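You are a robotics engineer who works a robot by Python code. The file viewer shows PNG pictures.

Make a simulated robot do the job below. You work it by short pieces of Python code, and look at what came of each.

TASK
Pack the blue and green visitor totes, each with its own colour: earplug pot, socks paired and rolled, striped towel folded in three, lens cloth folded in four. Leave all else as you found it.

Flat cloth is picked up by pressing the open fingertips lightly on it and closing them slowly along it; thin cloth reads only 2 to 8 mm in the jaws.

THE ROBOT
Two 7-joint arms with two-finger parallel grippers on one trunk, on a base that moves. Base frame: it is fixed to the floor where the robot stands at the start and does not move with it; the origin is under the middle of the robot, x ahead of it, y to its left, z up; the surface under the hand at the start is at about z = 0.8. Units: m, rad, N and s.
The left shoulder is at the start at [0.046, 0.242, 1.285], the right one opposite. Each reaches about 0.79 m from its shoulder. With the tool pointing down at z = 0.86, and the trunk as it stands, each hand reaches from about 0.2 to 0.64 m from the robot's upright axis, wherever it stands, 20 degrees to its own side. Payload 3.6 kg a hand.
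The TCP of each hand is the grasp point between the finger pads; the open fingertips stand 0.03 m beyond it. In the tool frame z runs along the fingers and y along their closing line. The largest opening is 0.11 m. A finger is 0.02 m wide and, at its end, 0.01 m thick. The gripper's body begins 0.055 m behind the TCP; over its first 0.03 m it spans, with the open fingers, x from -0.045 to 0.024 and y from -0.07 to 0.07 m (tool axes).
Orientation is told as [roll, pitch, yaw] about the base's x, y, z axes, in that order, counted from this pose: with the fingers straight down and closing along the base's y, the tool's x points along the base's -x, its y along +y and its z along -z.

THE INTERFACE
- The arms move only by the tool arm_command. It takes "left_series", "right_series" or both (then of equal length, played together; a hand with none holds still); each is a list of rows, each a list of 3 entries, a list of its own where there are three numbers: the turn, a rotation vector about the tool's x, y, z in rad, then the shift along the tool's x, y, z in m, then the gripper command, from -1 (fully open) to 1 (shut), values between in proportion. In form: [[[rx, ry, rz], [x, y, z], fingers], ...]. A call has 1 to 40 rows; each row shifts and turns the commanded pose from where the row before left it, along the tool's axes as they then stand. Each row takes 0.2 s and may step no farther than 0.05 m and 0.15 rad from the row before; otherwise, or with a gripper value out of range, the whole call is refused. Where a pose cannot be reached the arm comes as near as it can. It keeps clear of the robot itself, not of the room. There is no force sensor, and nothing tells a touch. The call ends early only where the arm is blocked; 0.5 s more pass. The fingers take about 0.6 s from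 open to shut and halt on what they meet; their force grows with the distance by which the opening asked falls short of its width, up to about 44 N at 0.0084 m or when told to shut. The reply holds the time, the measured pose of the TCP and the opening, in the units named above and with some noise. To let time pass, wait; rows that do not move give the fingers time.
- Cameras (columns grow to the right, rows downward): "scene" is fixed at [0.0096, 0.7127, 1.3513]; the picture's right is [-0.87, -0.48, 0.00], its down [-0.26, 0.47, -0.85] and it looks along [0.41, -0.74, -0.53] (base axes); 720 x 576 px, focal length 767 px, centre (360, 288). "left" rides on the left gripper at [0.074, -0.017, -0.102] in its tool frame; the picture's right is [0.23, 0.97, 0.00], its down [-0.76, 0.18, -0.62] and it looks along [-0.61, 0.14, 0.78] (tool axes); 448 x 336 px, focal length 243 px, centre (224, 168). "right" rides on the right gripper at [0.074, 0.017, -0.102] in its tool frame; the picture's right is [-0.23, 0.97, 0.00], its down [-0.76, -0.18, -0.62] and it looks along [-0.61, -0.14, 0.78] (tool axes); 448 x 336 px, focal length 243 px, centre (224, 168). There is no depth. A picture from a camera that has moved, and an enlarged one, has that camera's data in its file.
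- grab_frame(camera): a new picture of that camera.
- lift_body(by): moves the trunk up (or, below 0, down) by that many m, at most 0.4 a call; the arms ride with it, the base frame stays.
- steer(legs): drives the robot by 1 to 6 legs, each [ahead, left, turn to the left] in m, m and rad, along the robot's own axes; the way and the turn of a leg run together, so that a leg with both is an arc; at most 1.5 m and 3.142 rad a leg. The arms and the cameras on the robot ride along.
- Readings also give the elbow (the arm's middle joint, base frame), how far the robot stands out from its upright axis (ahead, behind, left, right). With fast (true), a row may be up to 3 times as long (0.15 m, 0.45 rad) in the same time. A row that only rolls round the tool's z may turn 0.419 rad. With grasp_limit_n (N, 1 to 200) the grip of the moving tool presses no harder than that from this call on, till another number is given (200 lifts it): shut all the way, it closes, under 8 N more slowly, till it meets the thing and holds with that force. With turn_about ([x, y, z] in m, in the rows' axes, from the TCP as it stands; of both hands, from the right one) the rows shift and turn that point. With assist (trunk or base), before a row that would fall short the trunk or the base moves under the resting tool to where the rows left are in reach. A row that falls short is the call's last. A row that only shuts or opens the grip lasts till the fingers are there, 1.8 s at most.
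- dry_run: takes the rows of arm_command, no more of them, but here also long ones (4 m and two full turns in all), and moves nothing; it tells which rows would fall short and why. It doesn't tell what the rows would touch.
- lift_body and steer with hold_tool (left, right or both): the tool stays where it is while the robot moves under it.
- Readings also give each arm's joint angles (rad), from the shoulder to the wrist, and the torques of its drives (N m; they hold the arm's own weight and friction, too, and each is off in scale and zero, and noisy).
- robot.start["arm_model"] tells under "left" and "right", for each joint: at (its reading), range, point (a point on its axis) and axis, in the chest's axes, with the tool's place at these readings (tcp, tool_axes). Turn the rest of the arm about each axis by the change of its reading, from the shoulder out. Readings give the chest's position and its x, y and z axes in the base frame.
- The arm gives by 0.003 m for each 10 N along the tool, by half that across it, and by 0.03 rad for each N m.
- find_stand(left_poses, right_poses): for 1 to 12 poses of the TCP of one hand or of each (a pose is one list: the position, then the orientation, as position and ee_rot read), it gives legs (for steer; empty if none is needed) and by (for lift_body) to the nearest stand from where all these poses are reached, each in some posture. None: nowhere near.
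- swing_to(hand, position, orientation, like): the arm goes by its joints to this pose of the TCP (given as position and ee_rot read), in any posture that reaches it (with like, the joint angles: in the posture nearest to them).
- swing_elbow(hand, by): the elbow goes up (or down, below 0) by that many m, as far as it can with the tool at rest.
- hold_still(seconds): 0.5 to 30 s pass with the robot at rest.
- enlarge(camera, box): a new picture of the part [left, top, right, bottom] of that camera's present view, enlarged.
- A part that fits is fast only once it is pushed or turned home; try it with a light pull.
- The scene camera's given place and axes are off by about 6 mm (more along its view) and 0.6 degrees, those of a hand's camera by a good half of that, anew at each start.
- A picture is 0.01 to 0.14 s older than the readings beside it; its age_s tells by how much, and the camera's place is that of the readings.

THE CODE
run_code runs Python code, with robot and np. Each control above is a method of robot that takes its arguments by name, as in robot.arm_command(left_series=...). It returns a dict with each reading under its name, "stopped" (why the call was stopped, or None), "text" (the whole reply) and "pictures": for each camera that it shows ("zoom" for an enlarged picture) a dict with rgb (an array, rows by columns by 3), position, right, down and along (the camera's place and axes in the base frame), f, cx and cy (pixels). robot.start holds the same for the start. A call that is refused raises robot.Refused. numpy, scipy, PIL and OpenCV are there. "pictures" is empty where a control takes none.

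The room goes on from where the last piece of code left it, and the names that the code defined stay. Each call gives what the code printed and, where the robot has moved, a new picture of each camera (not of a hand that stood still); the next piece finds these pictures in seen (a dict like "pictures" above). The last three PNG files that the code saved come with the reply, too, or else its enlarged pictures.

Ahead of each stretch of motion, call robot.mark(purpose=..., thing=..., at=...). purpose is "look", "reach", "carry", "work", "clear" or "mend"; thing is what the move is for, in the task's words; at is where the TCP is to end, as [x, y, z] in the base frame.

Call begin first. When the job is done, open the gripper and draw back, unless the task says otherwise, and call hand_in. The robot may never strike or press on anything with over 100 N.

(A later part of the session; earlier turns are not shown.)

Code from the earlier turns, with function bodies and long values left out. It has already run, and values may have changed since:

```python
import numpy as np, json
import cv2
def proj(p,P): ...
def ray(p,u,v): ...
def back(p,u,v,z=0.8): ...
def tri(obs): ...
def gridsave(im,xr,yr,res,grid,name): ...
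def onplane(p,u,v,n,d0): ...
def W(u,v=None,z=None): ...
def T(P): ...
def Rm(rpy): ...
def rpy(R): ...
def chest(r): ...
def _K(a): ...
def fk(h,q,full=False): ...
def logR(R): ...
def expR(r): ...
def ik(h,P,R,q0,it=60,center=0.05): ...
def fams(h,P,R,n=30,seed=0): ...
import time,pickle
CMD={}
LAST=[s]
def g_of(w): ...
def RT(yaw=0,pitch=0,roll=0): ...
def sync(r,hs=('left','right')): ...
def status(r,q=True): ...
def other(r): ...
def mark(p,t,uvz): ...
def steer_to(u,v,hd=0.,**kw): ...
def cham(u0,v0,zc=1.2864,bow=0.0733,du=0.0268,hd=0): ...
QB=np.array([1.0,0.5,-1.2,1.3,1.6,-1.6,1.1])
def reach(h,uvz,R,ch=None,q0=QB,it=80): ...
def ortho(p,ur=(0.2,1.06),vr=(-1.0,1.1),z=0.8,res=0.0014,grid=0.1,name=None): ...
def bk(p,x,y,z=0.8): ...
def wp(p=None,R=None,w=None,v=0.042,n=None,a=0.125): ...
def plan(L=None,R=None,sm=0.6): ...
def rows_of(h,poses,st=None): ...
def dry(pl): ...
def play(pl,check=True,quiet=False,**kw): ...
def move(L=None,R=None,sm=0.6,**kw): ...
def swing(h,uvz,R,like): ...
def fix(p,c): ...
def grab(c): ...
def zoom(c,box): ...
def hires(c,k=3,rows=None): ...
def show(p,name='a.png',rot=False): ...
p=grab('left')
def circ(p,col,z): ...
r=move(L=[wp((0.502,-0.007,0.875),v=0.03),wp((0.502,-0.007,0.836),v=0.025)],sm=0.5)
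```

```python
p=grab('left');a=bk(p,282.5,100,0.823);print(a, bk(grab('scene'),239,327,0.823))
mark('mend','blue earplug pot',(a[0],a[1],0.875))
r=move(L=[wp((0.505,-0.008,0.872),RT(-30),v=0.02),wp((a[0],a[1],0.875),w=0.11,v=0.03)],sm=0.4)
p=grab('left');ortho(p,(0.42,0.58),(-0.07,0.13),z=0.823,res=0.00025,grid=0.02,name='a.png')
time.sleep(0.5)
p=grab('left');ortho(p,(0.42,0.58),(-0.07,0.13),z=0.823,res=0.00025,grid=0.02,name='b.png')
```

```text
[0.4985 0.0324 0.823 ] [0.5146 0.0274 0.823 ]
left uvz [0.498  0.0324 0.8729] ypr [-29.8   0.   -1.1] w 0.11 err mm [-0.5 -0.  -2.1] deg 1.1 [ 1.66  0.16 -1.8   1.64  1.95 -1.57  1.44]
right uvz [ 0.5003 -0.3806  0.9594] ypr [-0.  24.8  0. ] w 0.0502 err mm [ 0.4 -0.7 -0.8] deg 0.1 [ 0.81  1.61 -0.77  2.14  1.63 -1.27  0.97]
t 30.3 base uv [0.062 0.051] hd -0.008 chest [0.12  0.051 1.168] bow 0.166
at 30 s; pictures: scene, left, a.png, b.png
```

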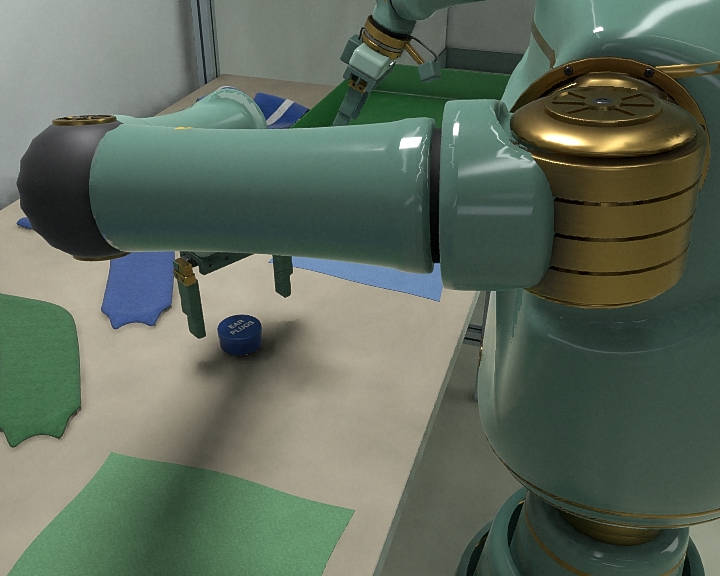

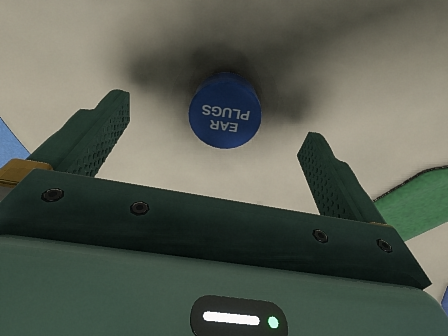

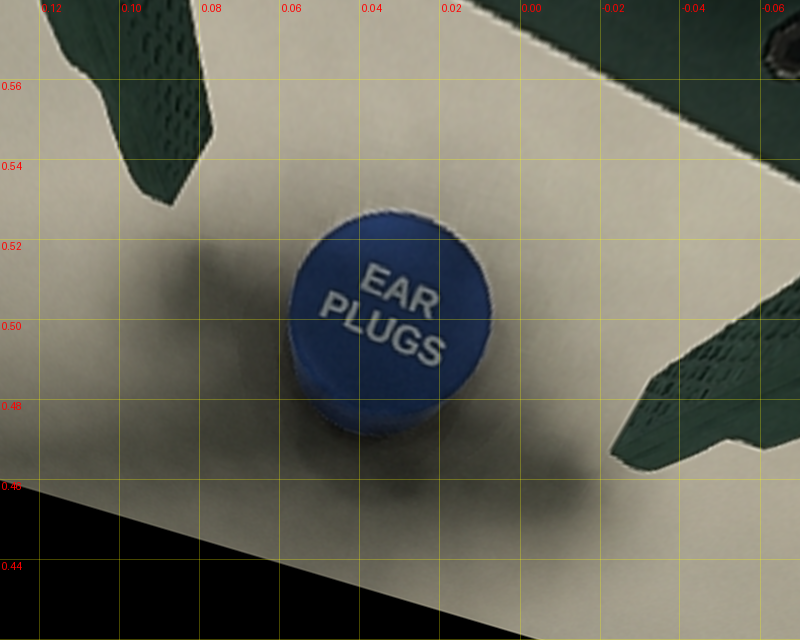

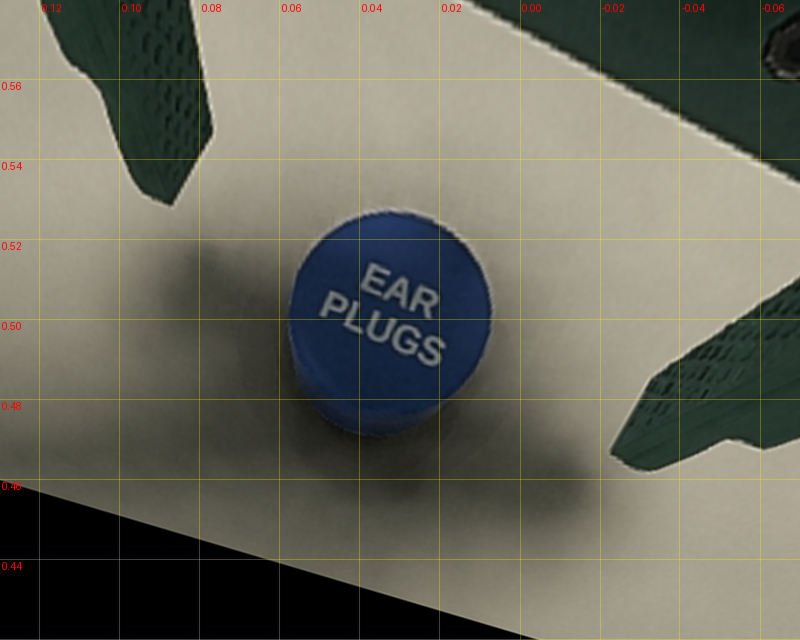

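```python
sync(LAST[0],['left']);CMD['left']=(CMD['left'][0]+[0,0,0.0004],CMD['left'][1])
mark('reach','blue earplug pot',(0.502,0.032,0.836))
r=move(L=[wp((0.502,0.032,0.836),RT(-30),w=0.085,v=0.02)],sm=0.5)
r=move(L=[wp(w=0.0,n=1)],sm=0,grasp_limit_n=12)
```

```text
left uvz [0.5022 0.0324 0.8354] ypr [-30.   -0.1   0.1] w 0.085 err mm [ 0.2  0.4 -0.6] deg 0.2 [ 1.58  0.13 -1.83  1.56  1.87 -1.54  1.41]
right uvz [ 0.5004 -0.3803  0.9595] ypr [-0.  24.8  0. ] w 0.0502 err mm [ 0.4 -0.4 -0.7] deg 0.1 [ 0.81  1.61 -0.77  2.14  1.63 -1.27  0.97]
t 31.4 base uv [0.062 0.051] hd -0.008 chest [0.12  0.052 1.168] bow 0.166
left uvz [0.5024 0.032  0.8363] ypr [-30.   -0.3   0.1] w 0.0507 err mm [0.4 0.  0.3] deg 0.3 [ 1.58  0.13 -1.83  1.56  1.87 -1.54  1.41]
right uvz [ 0.5003 -0.3804  0.9595] ypr [-0.  24.8  0. ] w 0.0502 err mm [ 0.3 -0.5 -0.7] deg 0.1 [ 0.81  1.61 -0.77  2.14  1.63 -1.27  0.97]
t 33.9 base uv [0.062 0.051] hd -0.008 chest [0.12  0.052 1.168] bow 0.165
at 34 s; pictures: scene, left
```

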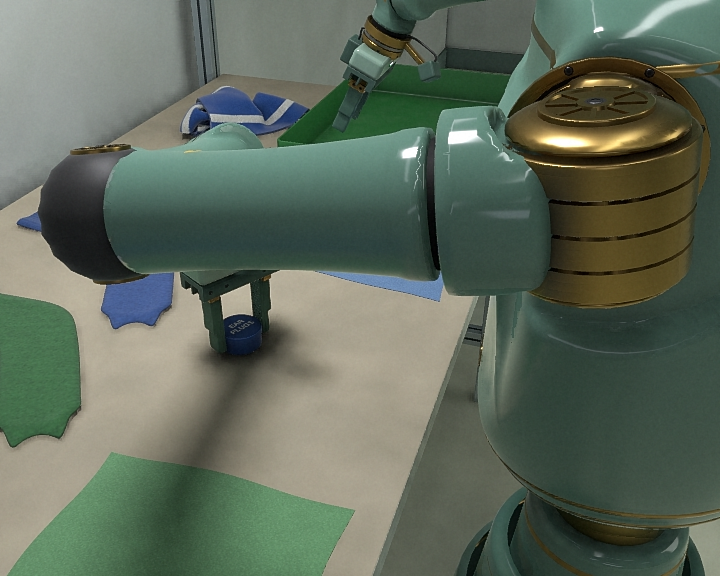

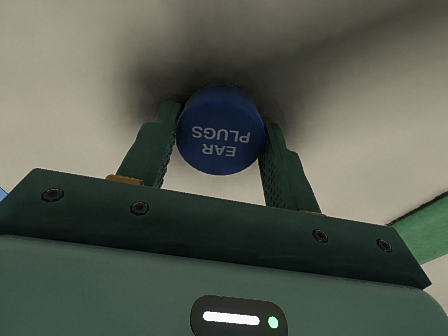

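```python
mark('carry','blue earplug pot',(0.357,0.592,0.839))
r=move(L=[wp((0.495,0.07,0.90),v=0.035),wp((0.44,0.42,0.93),RT(0)),wp((0.36,0.592,0.925))],sm=0.8)
p=grab('left');ortho(p,(0.2,0.75),(0.35,1.1),z=0.87,res=0.001,grid=0.05,name='a.png')
```

```text
left uvz [0.3612 0.5927 0.9264] ypr [-0.4 -0.   0.1] w 0.0507 err mm [1.2 0.7 1.4] deg 0.4 [ 1.9   1.89 -1.85  2.    2.03 -1.79  0.67]
right uvz [ 0.5002 -0.3802  0.9594] ypr [-0.  24.8  0. ] w 0.0502 err mm [ 0.3 -0.3 -0.8] deg 0.1 [ 0.81  1.61 -0.77  2.14  1.63 -1.27  0.97]
t 37.8 base uv [0.062 0.051] hd -0.008 chest [0.12  0.052 1.168] bow 0.166
at 38 s; pictures: scene, left, a.png
```

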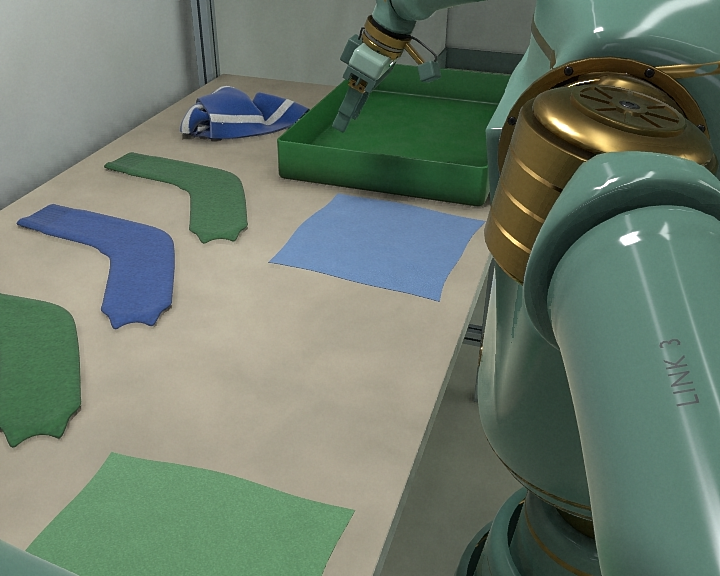

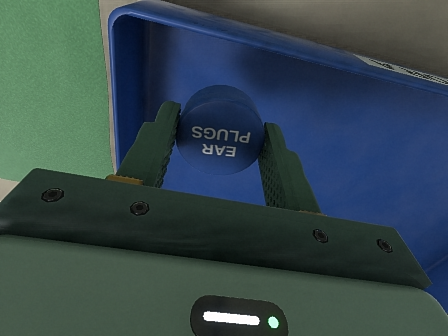

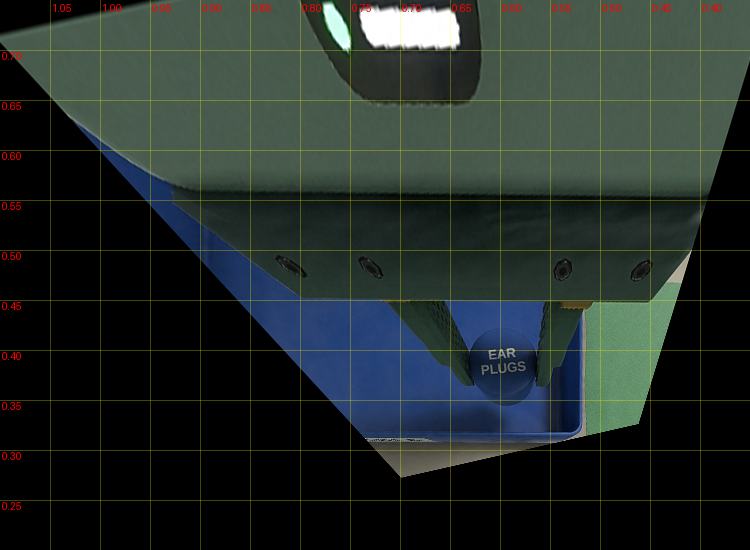

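```python
r=move(L=[wp((0.362,0.592,0.86),v=0.03),wp((0.362,0.592,0.8395),v=0.012)],sm=0.5)
mark('clear','blue earplug pot',(0.55,0.45,0.96))
r=move(L=[wp(w=0.07,n=2),wp(n=1),wp((0.365,0.592,0.925),v=0.035),wp((0.56,0.45,0.96),RT(0,10),w=0.05)],sm=0.6,grasp_limit_n=200)
def RA(az,al,spin=0):
    "fingers lean by al degrees towards table azimuth az; spin=yaw of the untilted tool"
    ax=W(np.sin(np.radians(az)),-np.cos(np.radians(az)),0)
    return expR(ax*np.radians(al))@RT(spin)
for h,pt in (('right',(0.48,0.0,0.81)),('right',(0.58,-0.05,0.81)),('left',(0.48,0.1,0.81))):
    print(h,pt)
    for az in range(-180,180,30):
        q=QB.copy();best=0;sp=(az-90+90)%180-90
        q,e,m=reach(h,np.array(pt)+[0,0,.03],RT(sp),q0=q)
        for al in range(10,81,10):
            R=RA(az,al,sp);q2,e,m=reach(h,np.array(pt)-T(R[:,2])*0.03,R,q0=q,it=40)
            if e>0.003:break
            q=q2;best=al
        print('  az',az,'spin',sp,'max',best,q.round(2))
```

```text
left uvz [0.3636 0.5929 0.8409] ypr [-0.1  0.2  0.2] w 0.0507 err mm [1.6 0.9 1.4] deg 0.3 [ 1.9   1.8  -2.15  1.9   1.79 -1.41  0.55]
right uvz [ 0.5003 -0.3802  0.9591] ypr [-0.  24.8  0. ] w 0.0502 err mm [ 0.4 -0.3 -1.1] deg 0.1 [ 0.78  1.6  -0.75  2.13  1.62 -1.27  0.97]
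t 39.2 base uv [0.062 0.051] hd -0.008 chest [0.12  0.052 1.169] bow 0.164
left uvz [0.5613 0.4499 0.9609] ypr [-0.  10.   0.2] w 0.0502 err mm [ 1.3 -0.1  0.9] deg 0.2 [ 1.92  1.23 -1.85  1.8   1.96 -1.56  1.04]
right uvz [ 0.5005 -0.3802  0.9591] ypr [-0.  24.8  0. ] w 0.0502 err mm [ 0.6 -0.3 -1.1] deg 0.1 [ 0.78  1.6  -0.75  2.13  1.62 -1.27  0.97]
t 43.0 base uv [0.062 0.051] hd -0.008 chest [0.12  0.052 1.169] bow 0.164
right (0.48, 0.0, 0.81)
  az -180 spin -90 max 40 [ 1.57  0.09 -1.98  1.02  2.82 -1.92  3.  ]
  az -150 spin -60 max 40 [ 1.54 -0.09 -1.97  0.91  2.75 -2.22  2.81]
  az -120 spin -30 max 50 [ 1.49 -0.35 -2.15  0.7   2.83 -2.55  2.59]
  az -90 spin 0 max 50 [ 1.58 -0.32 -2.19  1.11  2.48 -2.38  2.35]
  az -60 spin 30 max 60 [ 1.59 -0.38 -2.32  1.39  2.24 -2.43  2.29]
  az -30 spin 60 max 70 [ 1.58 -0.4  -2.49  1.71  1.94 -2.55  2.38]
  az 0 spin -90 max 0 [ 2.21 -0.15 -2.57  1.83  2.26 -0.52  3.  ]
  az 30 spin -60 max 0 [ 1.68  0.33 -1.95  1.82  1.82 -1.42  2.99]
  az 60 spin -30 max 80 [ 0.06  0.57 -0.55  1.91  1.85 -0.49  0.34]
  az 90 spin 0 max 80 [ 0.28  0.32 -0.28  1.56  2.19 -1.57  0.52]
  az 120 spin 30 max 80 [ 0.71  0.27 -0.56  1.03  2.62 -2.19  0.58]
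  az 150 spin 60 max 60 [ 1.11  0.2  -1.14  0.84  2.75 -2.37  0.46]
right (0.58, -0.05, 0.81)
  az -180 spin -90 max 30 [ 1.44  0.02 -1.56  0.55  2.46 -2.22  2.9 ]
  az -150 spin -60 max 30 [ 1.43 -0.09 -1.56  0.51  2.31 -2.35  2.54]
  az -120 spin -30 max 30 [ 1.49 -0.04 -1.75  0.81  2.23 -2.26  2.22]
  az -90 spin 0 max 50 [ 1.43 -0.24 -1.94  0.74  2.11 -2.48  2.01]
  az -60 spin 30 max 80 [ 1.34 -0.34 -2.35  0.9   1.98 -2.7   2.13]
  az -30 spin 60 max 80 [ 0.44  0.06 -1.04  1.51 -0.52 -1.89  0.58]
  az 0 spin -90 max 0 [ 1.8   0.31 -2.12  1.48  2.04 -1.23  3.  ]
  az 30 spin -60 max 80 [ 0.05  0.32 -0.4   1.85  0.62 -0.26  1.32]
  az 60 spin -30 max 80 [ 0.24  0.34 -0.23  1.58  1.95 -0.99  0.43]
  az 90 spin 0 max 80 [ 0.61  0.2  -0.09  1.04  2.24 -1.93  0.53]
  az 120 spin 30 max 60 [ 1.06  0.17 -0.49  0.58  2.31 -2.32  0.49]
  az 150 spin 60 max 40 [ 1.28  0.04 -0.88  0.42  2.22 -2.41  0.2 ]
left (0.48, 0.1, 0.81)
  az -180 spin -90 max 50 [ 1.32 -0.01 -1.53  0.68  2.86 -2.53  0.19]
  az -150 spin -60 max 60 [ 1.11  0.2  -1.13  0.85  2.75 -2.36  0.46]
  az -120 spin -30 max 80 [ 0.7   0.27 -0.55  1.04  2.61 -2.18  0.57]
  az -90 spin 0 max 80 [ 0.27  0.32 -0.29  1.57  2.18 -1.55  0.52]
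  az -60 spin 30 max 80 [ 0.05  0.57 -0.54  1.91  1.83 -0.49  0.35]
  az -30 spin 60 max 0 [ 1.68  0.32 -1.95  1.82  1.82 -1.42  2.99]
  az 0 spin -90 max 80 [ 0.18  0.33 -1.18  1.92 -0.81 -1.45  0.3 ]
  az 30 spin -60 max 70 [ 1.58 -0.4  -2.49  1.7   1.95 -2.55  2.38]
  az 60 spin -30 max 60 [ 1.59 -0.39 -2.32  1.39  2.25 -2.43  2.29]
  az 90 spin 0 max 50 [ 1.58 -0.32 -2.19  1.11  2.49 -2.38  2.36]
  az 120 spin 30 max 50 [ 1.49 -0.35 -2.15  0.69  2.84 -2.55  2.6 ]
  az 150 spin 60 max 40 [ 1.54 -0.09 -1.97  0.91  2.75 -2.22  2.82]
at 43 s; pictures: scene, left
```

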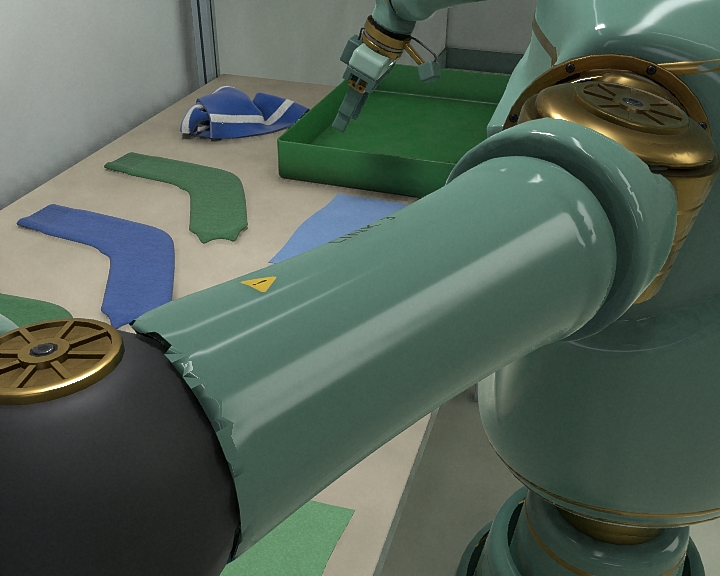

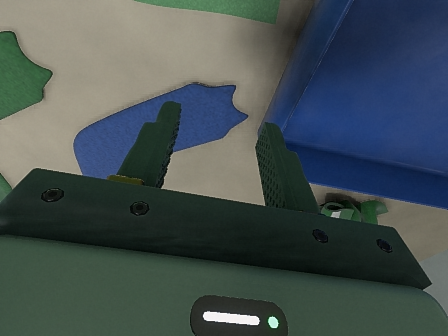

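```python
mark('reach','blue sock',(0.688,-0.03,0.87))
r=other(robot.lift_body(by=-0.06))
r=move(R=[wp((0.56,-0.26,0.915),RT(12,12)),wp((0.675,-0.045,0.885),RT(30),w=0.05)],sm=0.8,grasp_limit_n=200)
p=grab('right');ortho(p,(0.58,0.82),(-0.22,0.12),z=0.803,res=0.0004,grid=0.02,name='a.png')
```

```text
left uvz [0.5606 0.4504 0.9025] ypr [ 0.1 10.2 -0. ] w 0.0502 err mm [0. 0. 0.] deg 0.0 [ 1.5   1.3  -1.26  1.9   1.95 -1.77  1.14]
right uvz [ 0.5    -0.3801  0.9   ] ypr [-0.  25.  -0.1] w 0.0502 err mm [0. 0. 0.] deg 0.0 [ 0.48  1.79 -0.5   2.21  1.59 -1.04  0.97]
t 44.3 base uv [0.062 0.051] hd -0.008 chest [0.142 0.052 1.108] bow 0.227
left uvz [0.5612 0.4504 0.9008] ypr [ 0.1 10.  -0. ] w 0.0502 err mm [ 0.5  0.  -1.7] deg 0.2 [ 1.5   1.3  -1.26  1.9   1.95 -1.76  1.14]
right uvz [ 0.6745 -0.0442  0.8843] ypr [30.2 -0.   0. ] w 0.0502 err mm [-0.5  0.8 -0.7] deg 0.2 [ 1.42  0.17 -0.94  1.16  1.89 -2.4   1.15]
t 47.6 base uv [0.062 0.051] hd -0.008 chest [0.143 0.052 1.108] bow 0.228
at 48 s; pictures: scene, right, left, a.png
```

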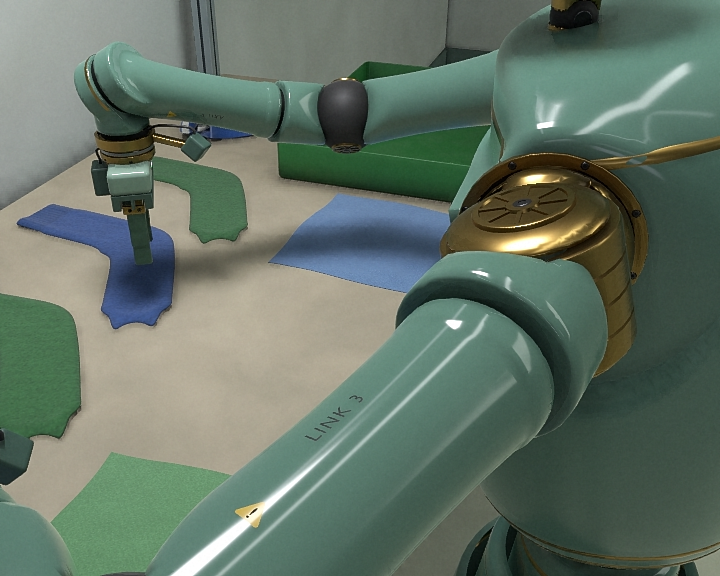

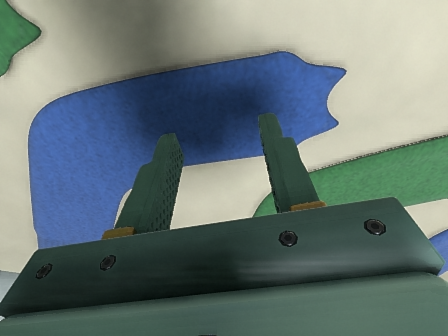

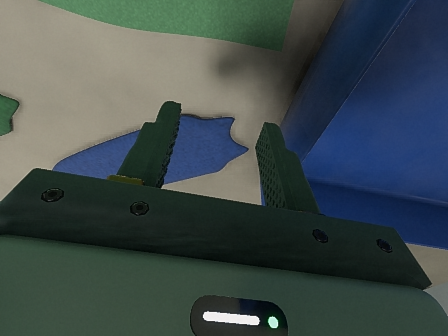

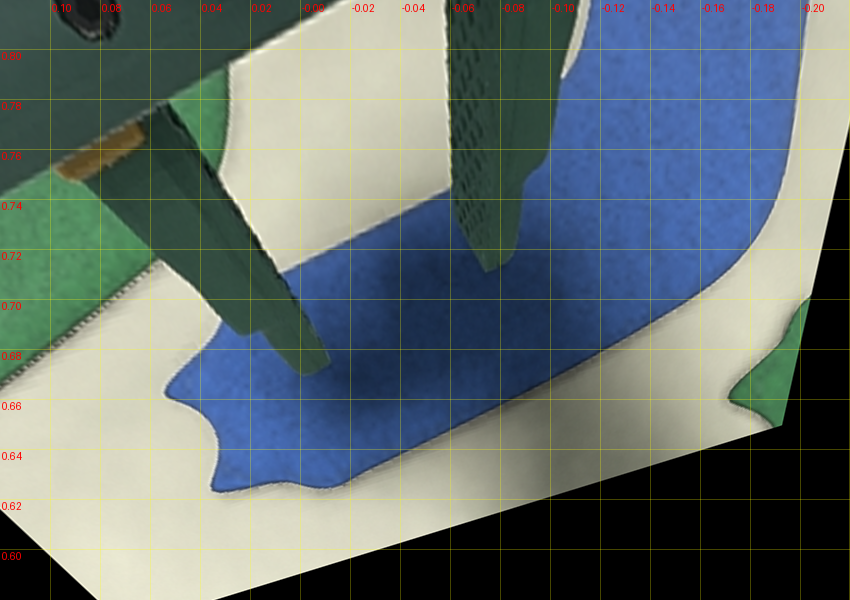

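```python
r=move(R=[wp((0.690,-0.04,0.85),RT(28.5),w=0.045,v=0.025),wp((0.690,-0.04,0.830),v=0.008)],sm=0.5)
print(r['right_joint torques'])
z=zoom('right',(124,60,324,210));show(z)
```

```text
left uvz [0.5607 0.4505 0.9009] ypr [ 0.1 10.1 -0. ] w 0.0502 err mm [ 0.   0.1 -1.6] deg 0.1 [ 1.5   1.3  -1.26  1.9   1.95 -1.76  1.14]
right uvz [ 0.6898 -0.0401  0.8324] ypr [28.6 -0.1 -0.1] w 0.0455 err mm [-0.2 -0.1  2.4] deg 0.2 [ 1.36  0.1  -0.92  0.99  1.64 -2.21  0.95]
t 49.2 base uv [0.062 0.051] hd -0.008 chest [0.142 0.052 1.108] bow 0.227
[12.32, -1.33, 2.24, 2.43, 0.22, 0.02, 0.04]
at 49 s; pictures: scene, right, a.png
```

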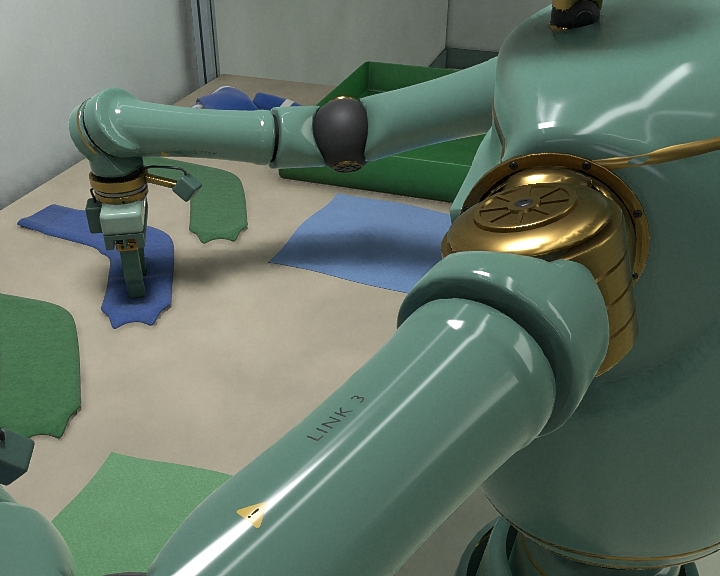

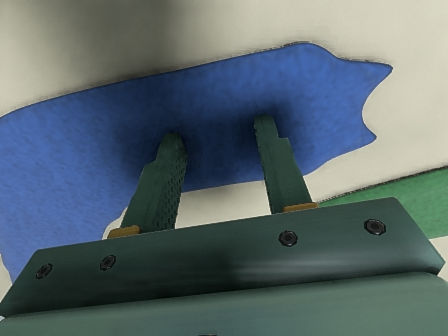

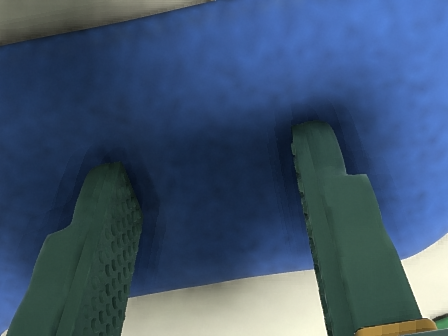

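```python
r=move(R=[wp(w=0.0,n=7),wp(n=1)],sm=0,grasp_limit_n=25)
z=zoom('right',(124,60,324,210));show(z)
z=zoom('scene',(60,220,220,348));show(z,'b.png')
```

```text
left uvz [0.5606 0.4504 0.9011] ypr [ 0.1 10.1 -0. ] w 0.0502 err mm [ 0.   0.  -1.4] deg 0.1 [ 1.5   1.3  -1.26  1.9   1.95 -1.76  1.14]
right uvz [ 0.6899 -0.0402  0.8325] ypr [28.7  0.1  0.2] w 0.0047 err mm [-0.1 -0.2  2.5] deg 0.3 [ 1.35  0.1  -0.92  0.99  1.64 -2.2   0.94]
t 53.2 base uv [0.062 0.051] hd -0.008 chest [0.142 0.052 1.108] bow 0.227
at 53 s; pictures: scene, right, a.png, b.png
```

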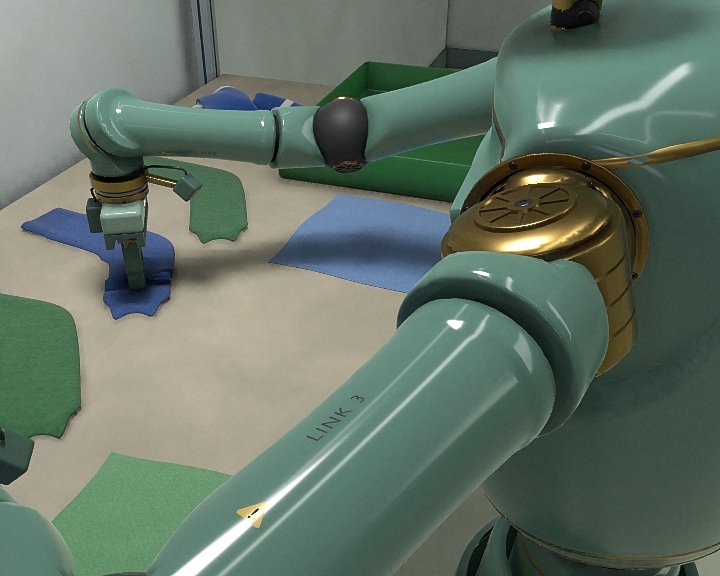

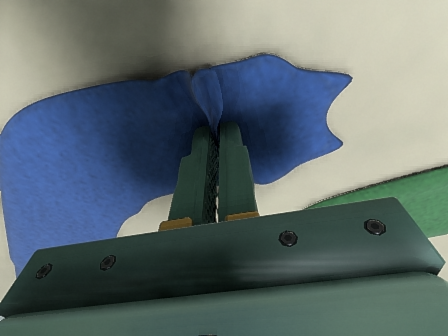

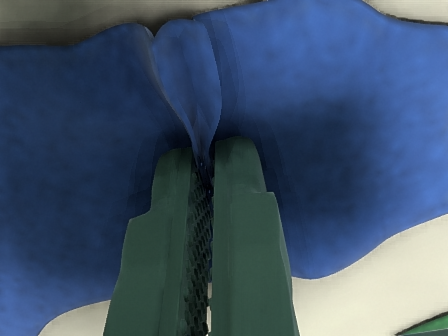

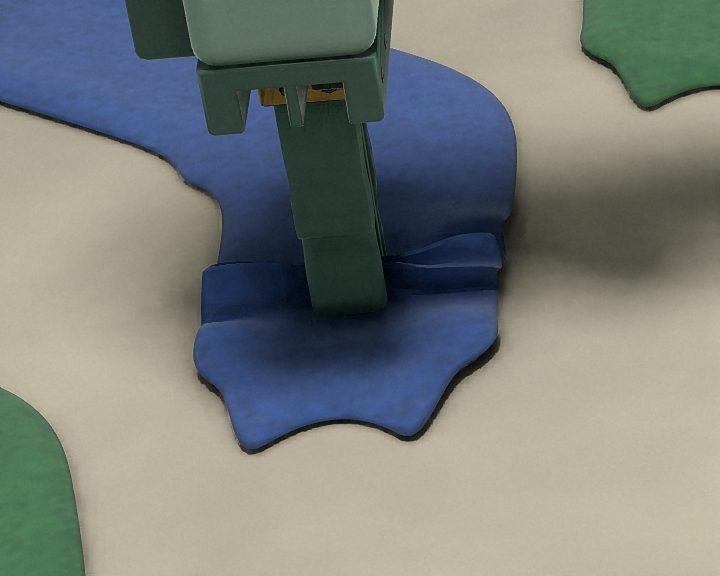

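```python
mark('carry','blue sock',(0.39,0.075,0.836))
r=move(R=[wp((0.685,-0.037,0.845),v=0.012),wp((0.56,0.015,0.848),RT(24),v=0.028),wp((0.42,0.03,0.848),RT(18),v=0.028),wp((0.39,0.075,0.838),RT(15),v=0.022)],sm=0.9)
p=grab('right');ortho(p,(0.28,0.75),(-0.25,0.3),z=0.803,res=0.0006,grid=0.05,name='a.png')
p=grab('scene');ortho(p,(0.28,0.85),(-0.25,0.3),z=0.803,res=0.0008,grid=0.05,name='b.png')
```

```text
left uvz [0.5611 0.4503 0.9009] ypr [ 0.1 10.  -0. ] w 0.0502 err mm [ 0.5 -0.1 -1.6] deg 0.2 [ 1.5   1.3  -1.26  1.9   1.95 -1.76  1.14]
right uvz [0.3892 0.0742 0.8376] ypr [15.3 -0.1  0.2] w 0.0044 err mm [-0.8 -0.8 -0.4] deg 0.4 [ 1.35  0.14 -1.47  2.07  2.01 -2.27  2.42]
t 56.9 base uv [0.062 0.051] hd -0.008 chest [0.143 0.052 1.108] bow 0.227
at 57 s; pictures: scene, right, a.png, b.png
```

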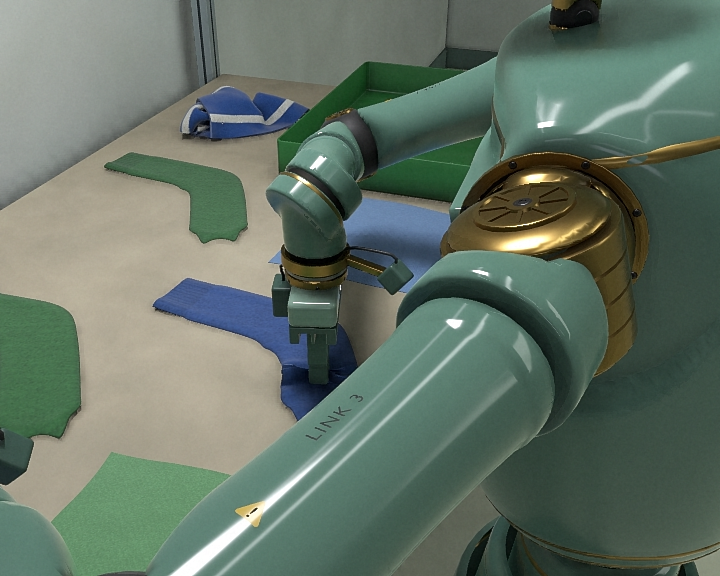

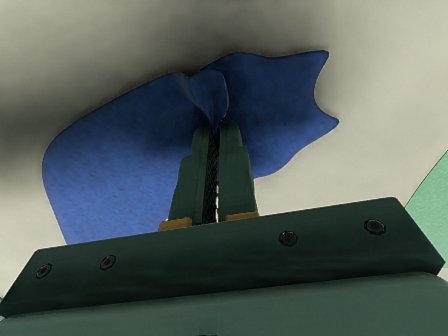

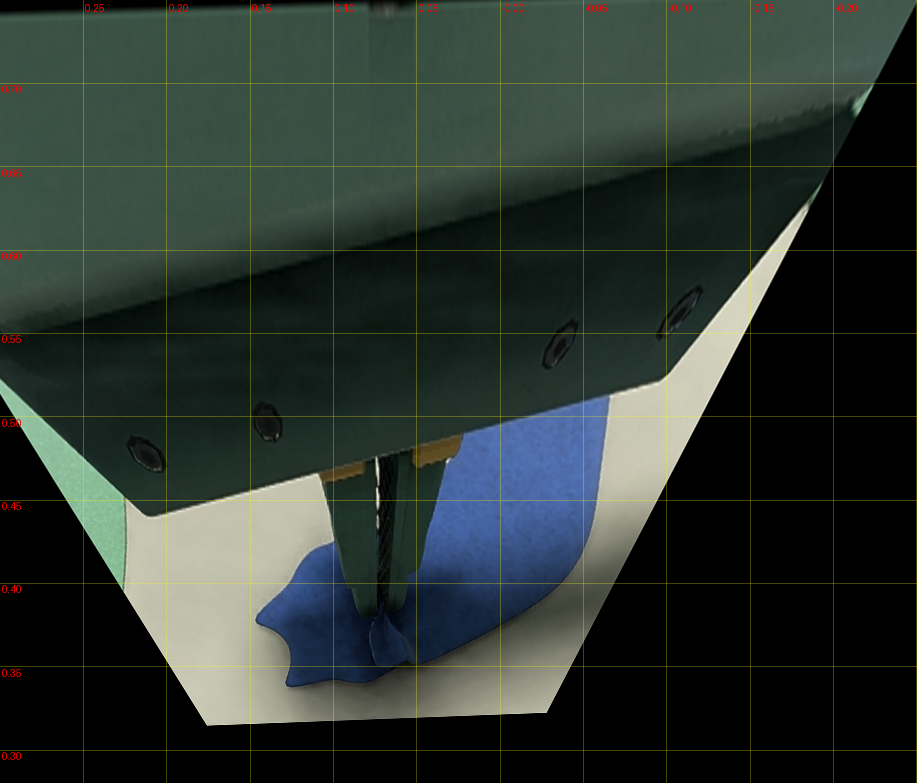

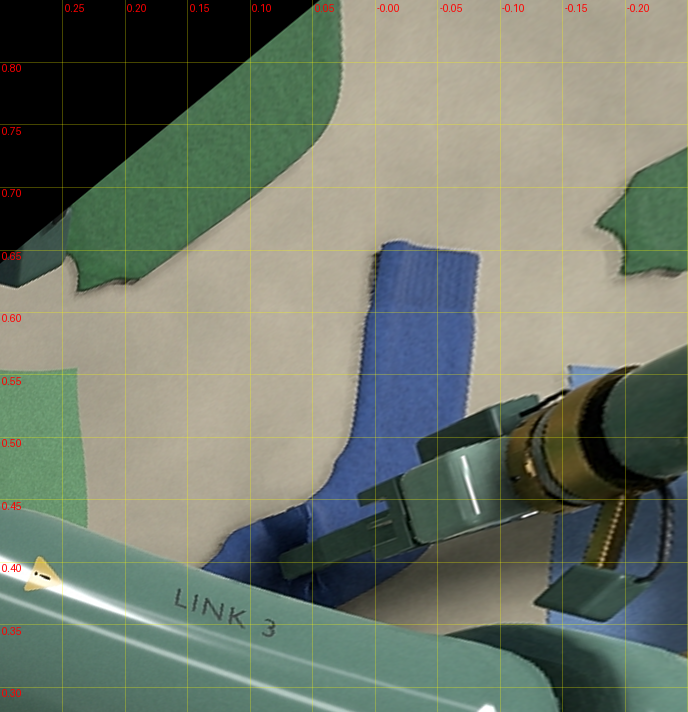

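```python
mark('clear','blue sock',(0.47,-0.08,0.99))
r=move(R=[wp((0.39,0.075,0.8315),RT(22),v=0.008),wp(n=1),wp(w=0.046,n=5),wp(n=1)],sm=0.3,grasp_limit_n=200)
r=move(R=[wp((0.39,0.075,0.87),v=0.03),wp((0.47,-0.06,0.99),RT(10))],sm=0.7)
H=hires('right',2,2);ortho(H,(0.28,0.75),(-0.25,0.3),z=0.803,res=0.0006,grid=0.05,name='a.png')
z=zoom('scene',(140,260,380,450));show(z,'b.png')
```

```text
left uvz [0.5611 0.4504 0.9008] ypr [ 0.1 10.  -0. ] w 0.0502 err mm [ 0.4  0.  -1.7] deg 0.2 [ 1.5   1.3  -1.26  1.9   1.95 -1.77  1.14]
right uvz [0.389  0.0744 0.8323] ypr [21.9 -0.3  0.2] w 0.0458 err mm [-1.  -0.6  0.8] deg 0.4 [ 1.31  0.14 -1.45  2.06  2.01 -2.31  2.31]
t 59.3 base uv [0.062 0.051] hd -0.008 chest [0.143 0.052 1.108] bow 0.228
left uvz [0.5611 0.4503 0.9008] ypr [ 0.1 10.  -0. ] w 0.0502 err mm [ 0.5 -0.1 -1.7] deg 0.2 [ 1.5   1.3  -1.27  1.9   1.94 -1.76  1.14]
right uvz [ 0.4697 -0.0597  0.9893] ypr [10.  -0.2  0.3] w 0.0458 err mm [-0.3  0.3 -0.7] deg 0.4 [ 1.74  0.57 -1.24  2.13  2.56 -2.34  2.26]
t 62.0 base uv [0.062 0.051] hd -0.008 chest [0.142 0.052 1.109] bow 0.227
at 62 s; pictures: scene, right, a.png, b.png
```

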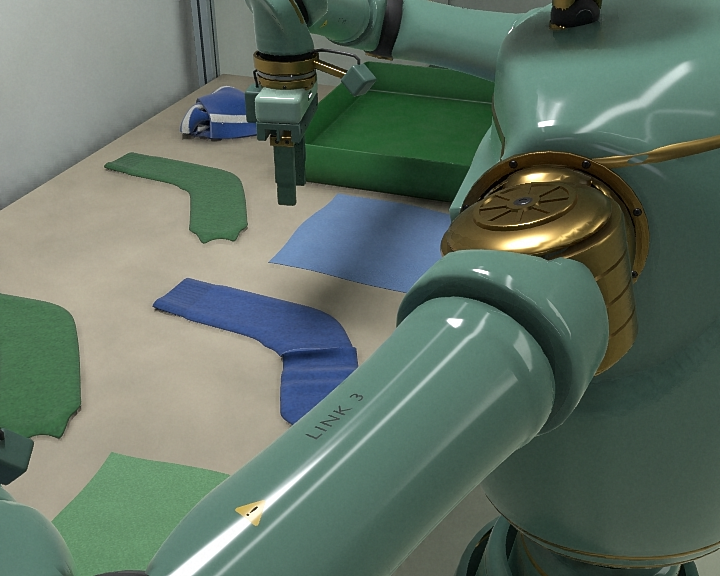

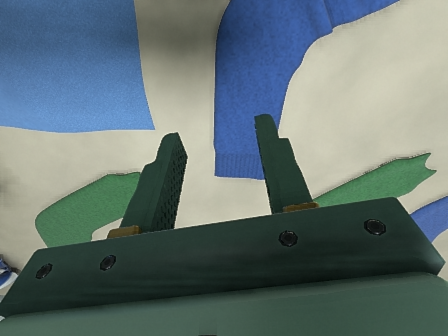

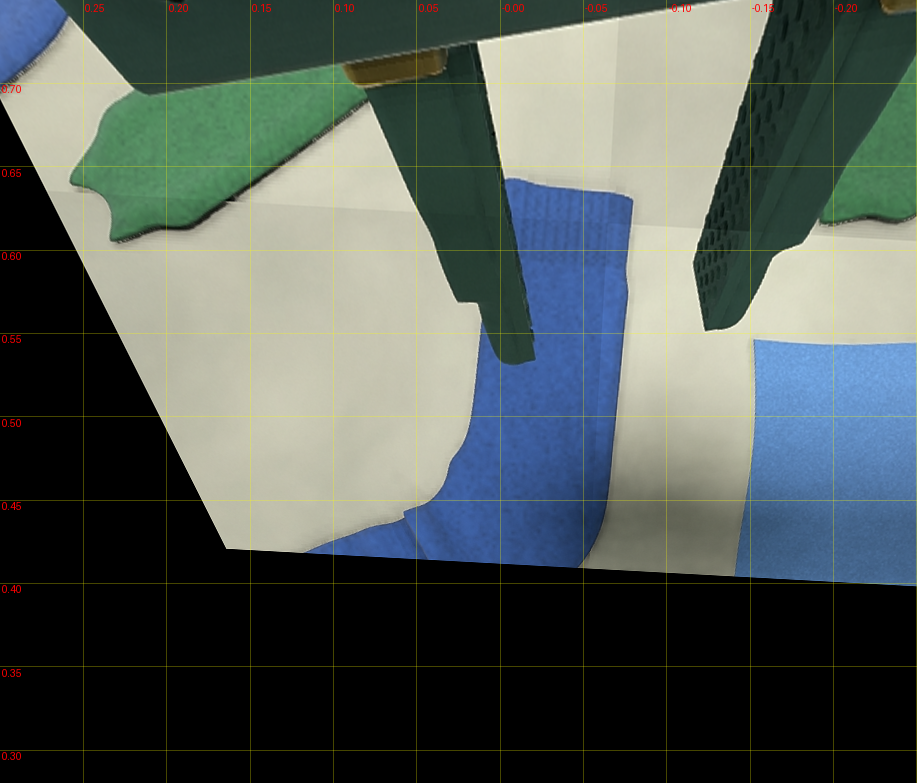

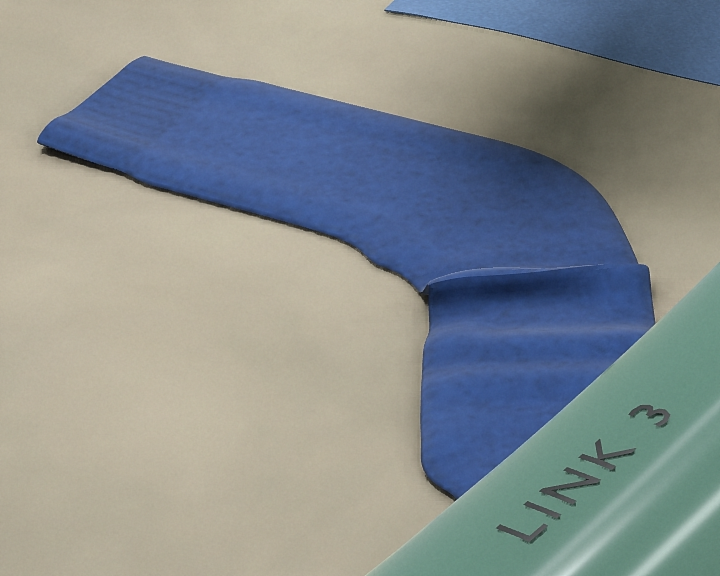

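```python
BASE1=H
mark('reach','second blue sock',(0.66,0.44,0.875))
r=steer_to(0.06,0.30,hold_tool='left')
r=move(L=[wp((0.645,0.43,0.88),RT(37),w=0.045)],sm=0.7)
p=grab('left');ortho(p,(0.56,0.80),(0.24,0.56),z=0.803,res=0.0004,grid=0.02,name='a.png')
H=hires('right',2,2);ortho(H,(0.28,0.75),(-0.15,0.4),z=0.803,res=0.0006,grid=0.05,name='b.png')
```

```text
left uvz [0.5614 0.4555 0.9008] ypr [ 0.1 10.2 -0. ] w 0.0502 err mm [0. 0. 0.] deg 0.0 [ 1.66  0.68 -1.45  1.96  1.94 -1.94  1.9 ]
right uvz [0.4671 0.1974 0.9894] ypr [10.4 -0.2  0.3] w 0.0458 err mm [0. 0. 0.] deg 0.0 [ 1.74  0.57 -1.24  2.13  2.56 -2.34  2.26]
t 67.7 base uv [0.058 0.307] hd 0.003 chest [0.139 0.307 1.109] bow 0.227
left uvz [0.6442 0.4299 0.8806] ypr [36.7 -0.1  0.1] w 0.0455 err mm [-0.8 -0.1  0.6] deg 0.3 [ 1.7   0.41 -1.52  1.36  2.09 -1.9   2.2 ]
right uvz [0.4671 0.1973 0.9894] ypr [10.4 -0.2  0.3] w 0.0458 err mm [-0.  -0.2  0. ] deg 0.0 [ 1.74  0.57 -1.24  2.13  2.56 -2.34  2.26]
t 70.2 base uv [0.058 0.307] hd 0.003 chest [0.139 0.307 1.109] bow 0.227
at 70 s; pictures: scene, right, left, a.png, b.png
```

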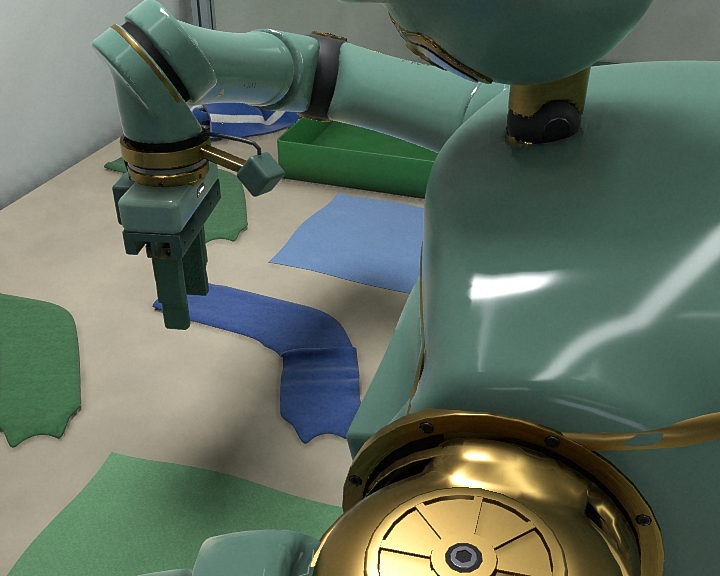

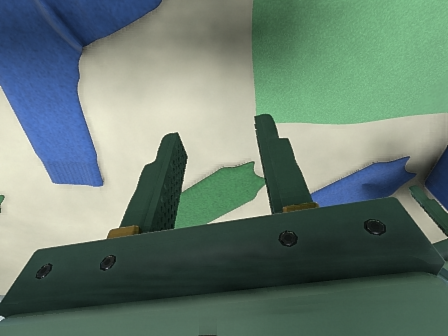

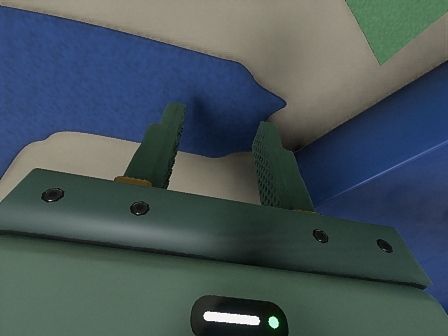

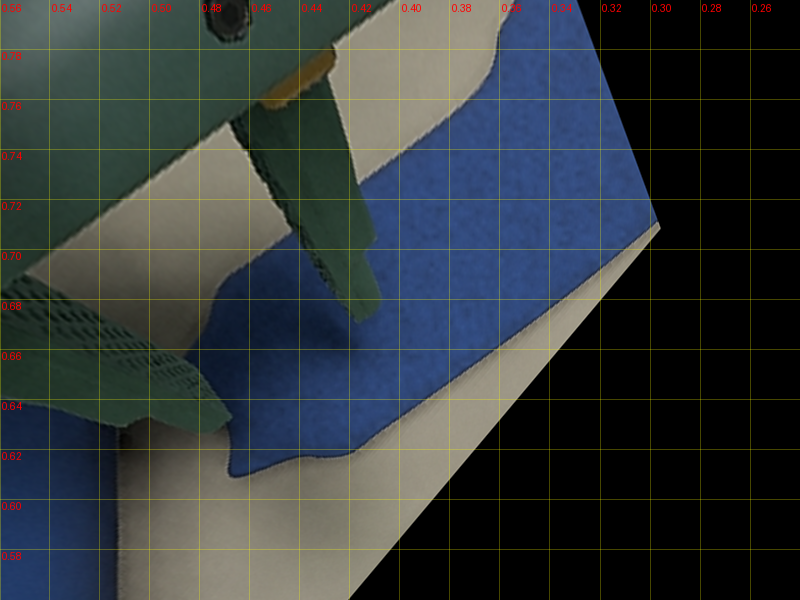

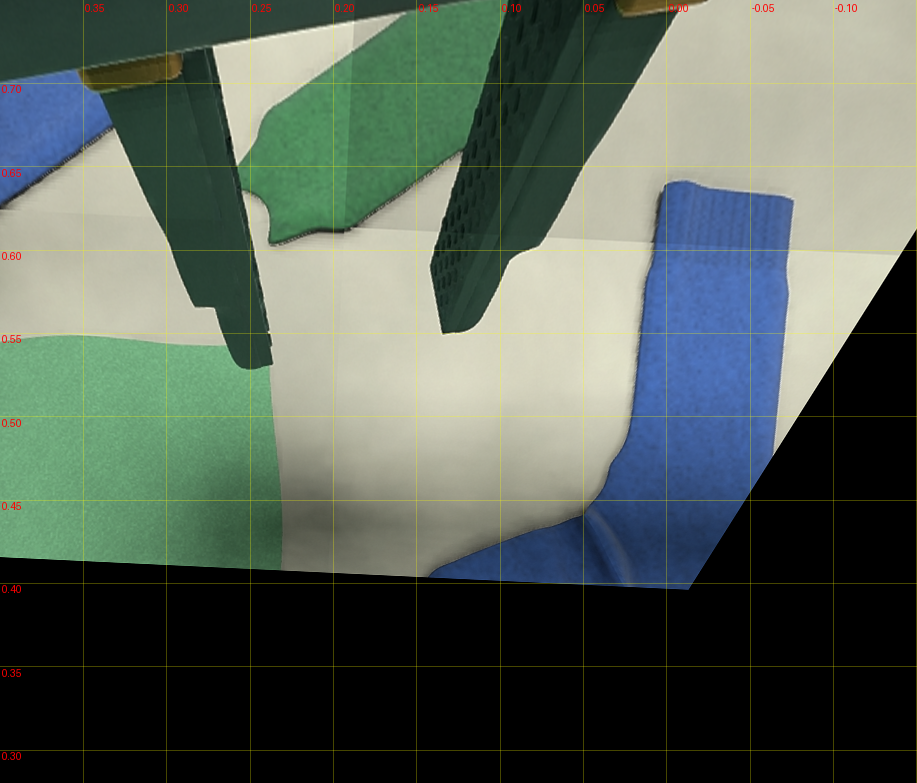

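```python
def touch(h,tgt=2.0,tol=1.1):
    "trim the commanded height so that the pressing error is about tgt mm"
    e=(LAST[0][h+'_position'][2]-CMD[h][0][2])*1000
    return e
r=move(L=[wp((0.664,0.434,0.85),RT(37.5),w=0.038,v=0.025),wp((0.664,0.434,0.830),v=0.008)],sm=0.5)
print(touch('left'))
```

```text
left uvz [0.6631 0.4337 0.8317] ypr [37.6  0.2  0.1] w 0.0382 err mm [-0.9 -0.3  1.7] deg 0.3 [ 1.6   0.36 -1.51  1.22  1.97 -1.81  2.09]
right uvz [0.467  0.1973 0.9895] ypr [10.4 -0.1  0.3] w 0.0458 err mm [-0.1 -0.2  0.1] deg 0.1 [ 1.74  0.57 -1.24  2.13  2.56 -2.34  2.26]
t 71.6 base uv [0.058 0.307] hd 0.003 chest [0.139 0.307 1.109] bow 0.226
1.7000000000000348
at 72 s; pictures: scene, left
```

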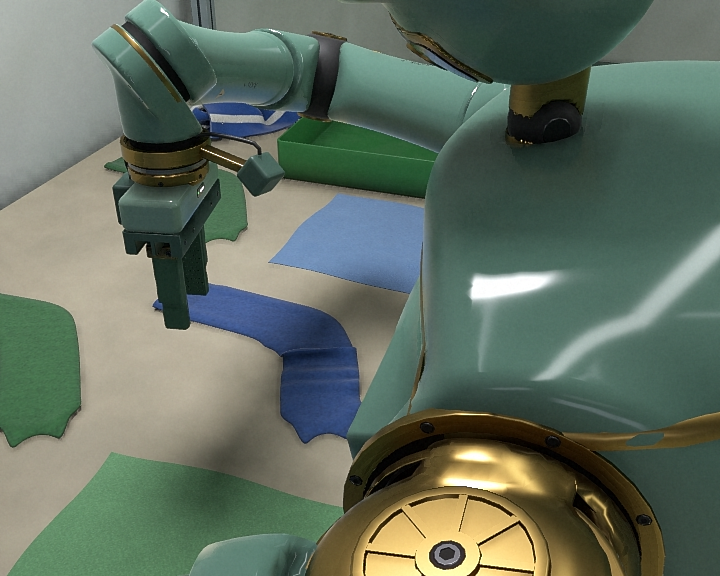

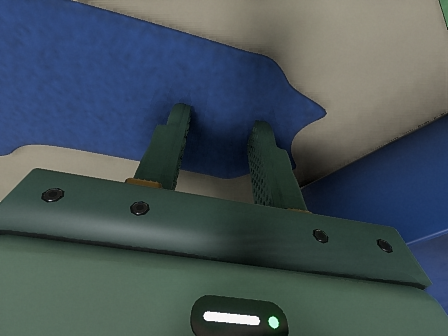

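```python
r=move(L=[wp(w=0.0,n=6)],sm=0,grasp_limit_n=25)
assert r['left_grip_width']>0.002
mark('carry','second blue sock',(0.44,0.42,0.98))
r=move(L=[wp((0.665,0.425,0.86),v=0.02),wp((0.64,0.41,0.94),v=0.03),wp((0.55,0.41,0.98),RT(40),v=0.03),wp((0.44,0.42,0.98),v=0.03)],
       R=[None,wp((0.49,0.18,0.98),RT(30)),wp((0.53,0.18,0.96),RT(55)),wp((0.58,0.19,0.94),RT(85),w=0.038)],sm=0.9)
H=hires('right',2,2);show(H,'a.png');ortho(H,(0.45,0.85),(0.1,0.6),z=0.803,res=0.0006,grid=0.05,name='b.png')
```

```text
left uvz [0.6628 0.4341 0.8315] ypr [37.6  0.1  0.1] w 0.0031 err mm [-1.2  0.1  1.5] deg 0.2 [ 1.6   0.36 -1.51  1.22  1.97 -1.81  2.09]
right uvz [0.4671 0.1973 0.9895] ypr [10.4 -0.1  0.3] w 0.0458 err mm [-0.  -0.2  0.1] deg 0.1 [ 1.74  0.57 -1.24  2.13  2.56 -2.34  2.26]
t 74.1 base uv [0.058 0.307] hd 0.003 chest [0.139 0.307 1.109] bow 0.227
left uvz [0.4386 0.4203 0.9806] ypr [40.  -0.1  0.1] w 0.0034 err mm [-1.4  0.3  0.6] deg 0.2 [ 2.14  0.62 -1.68  2.23  2.4  -1.78  2.83]
right uvz [0.5802 0.1893 0.9402] ypr [85.1 -0.1  0. ] w 0.0377 err mm [ 0.2 -0.7  0.2] deg 0.1 [ 1.56  0.47 -1.17  1.7   2.31 -2.41  0.6 ]
t 77.4 base uv [0.058 0.307] hd 0.003 chest [0.139 0.307 1.109] bow 0.227
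at 78 s; pictures: scene, right, left, a.png, b.png
```

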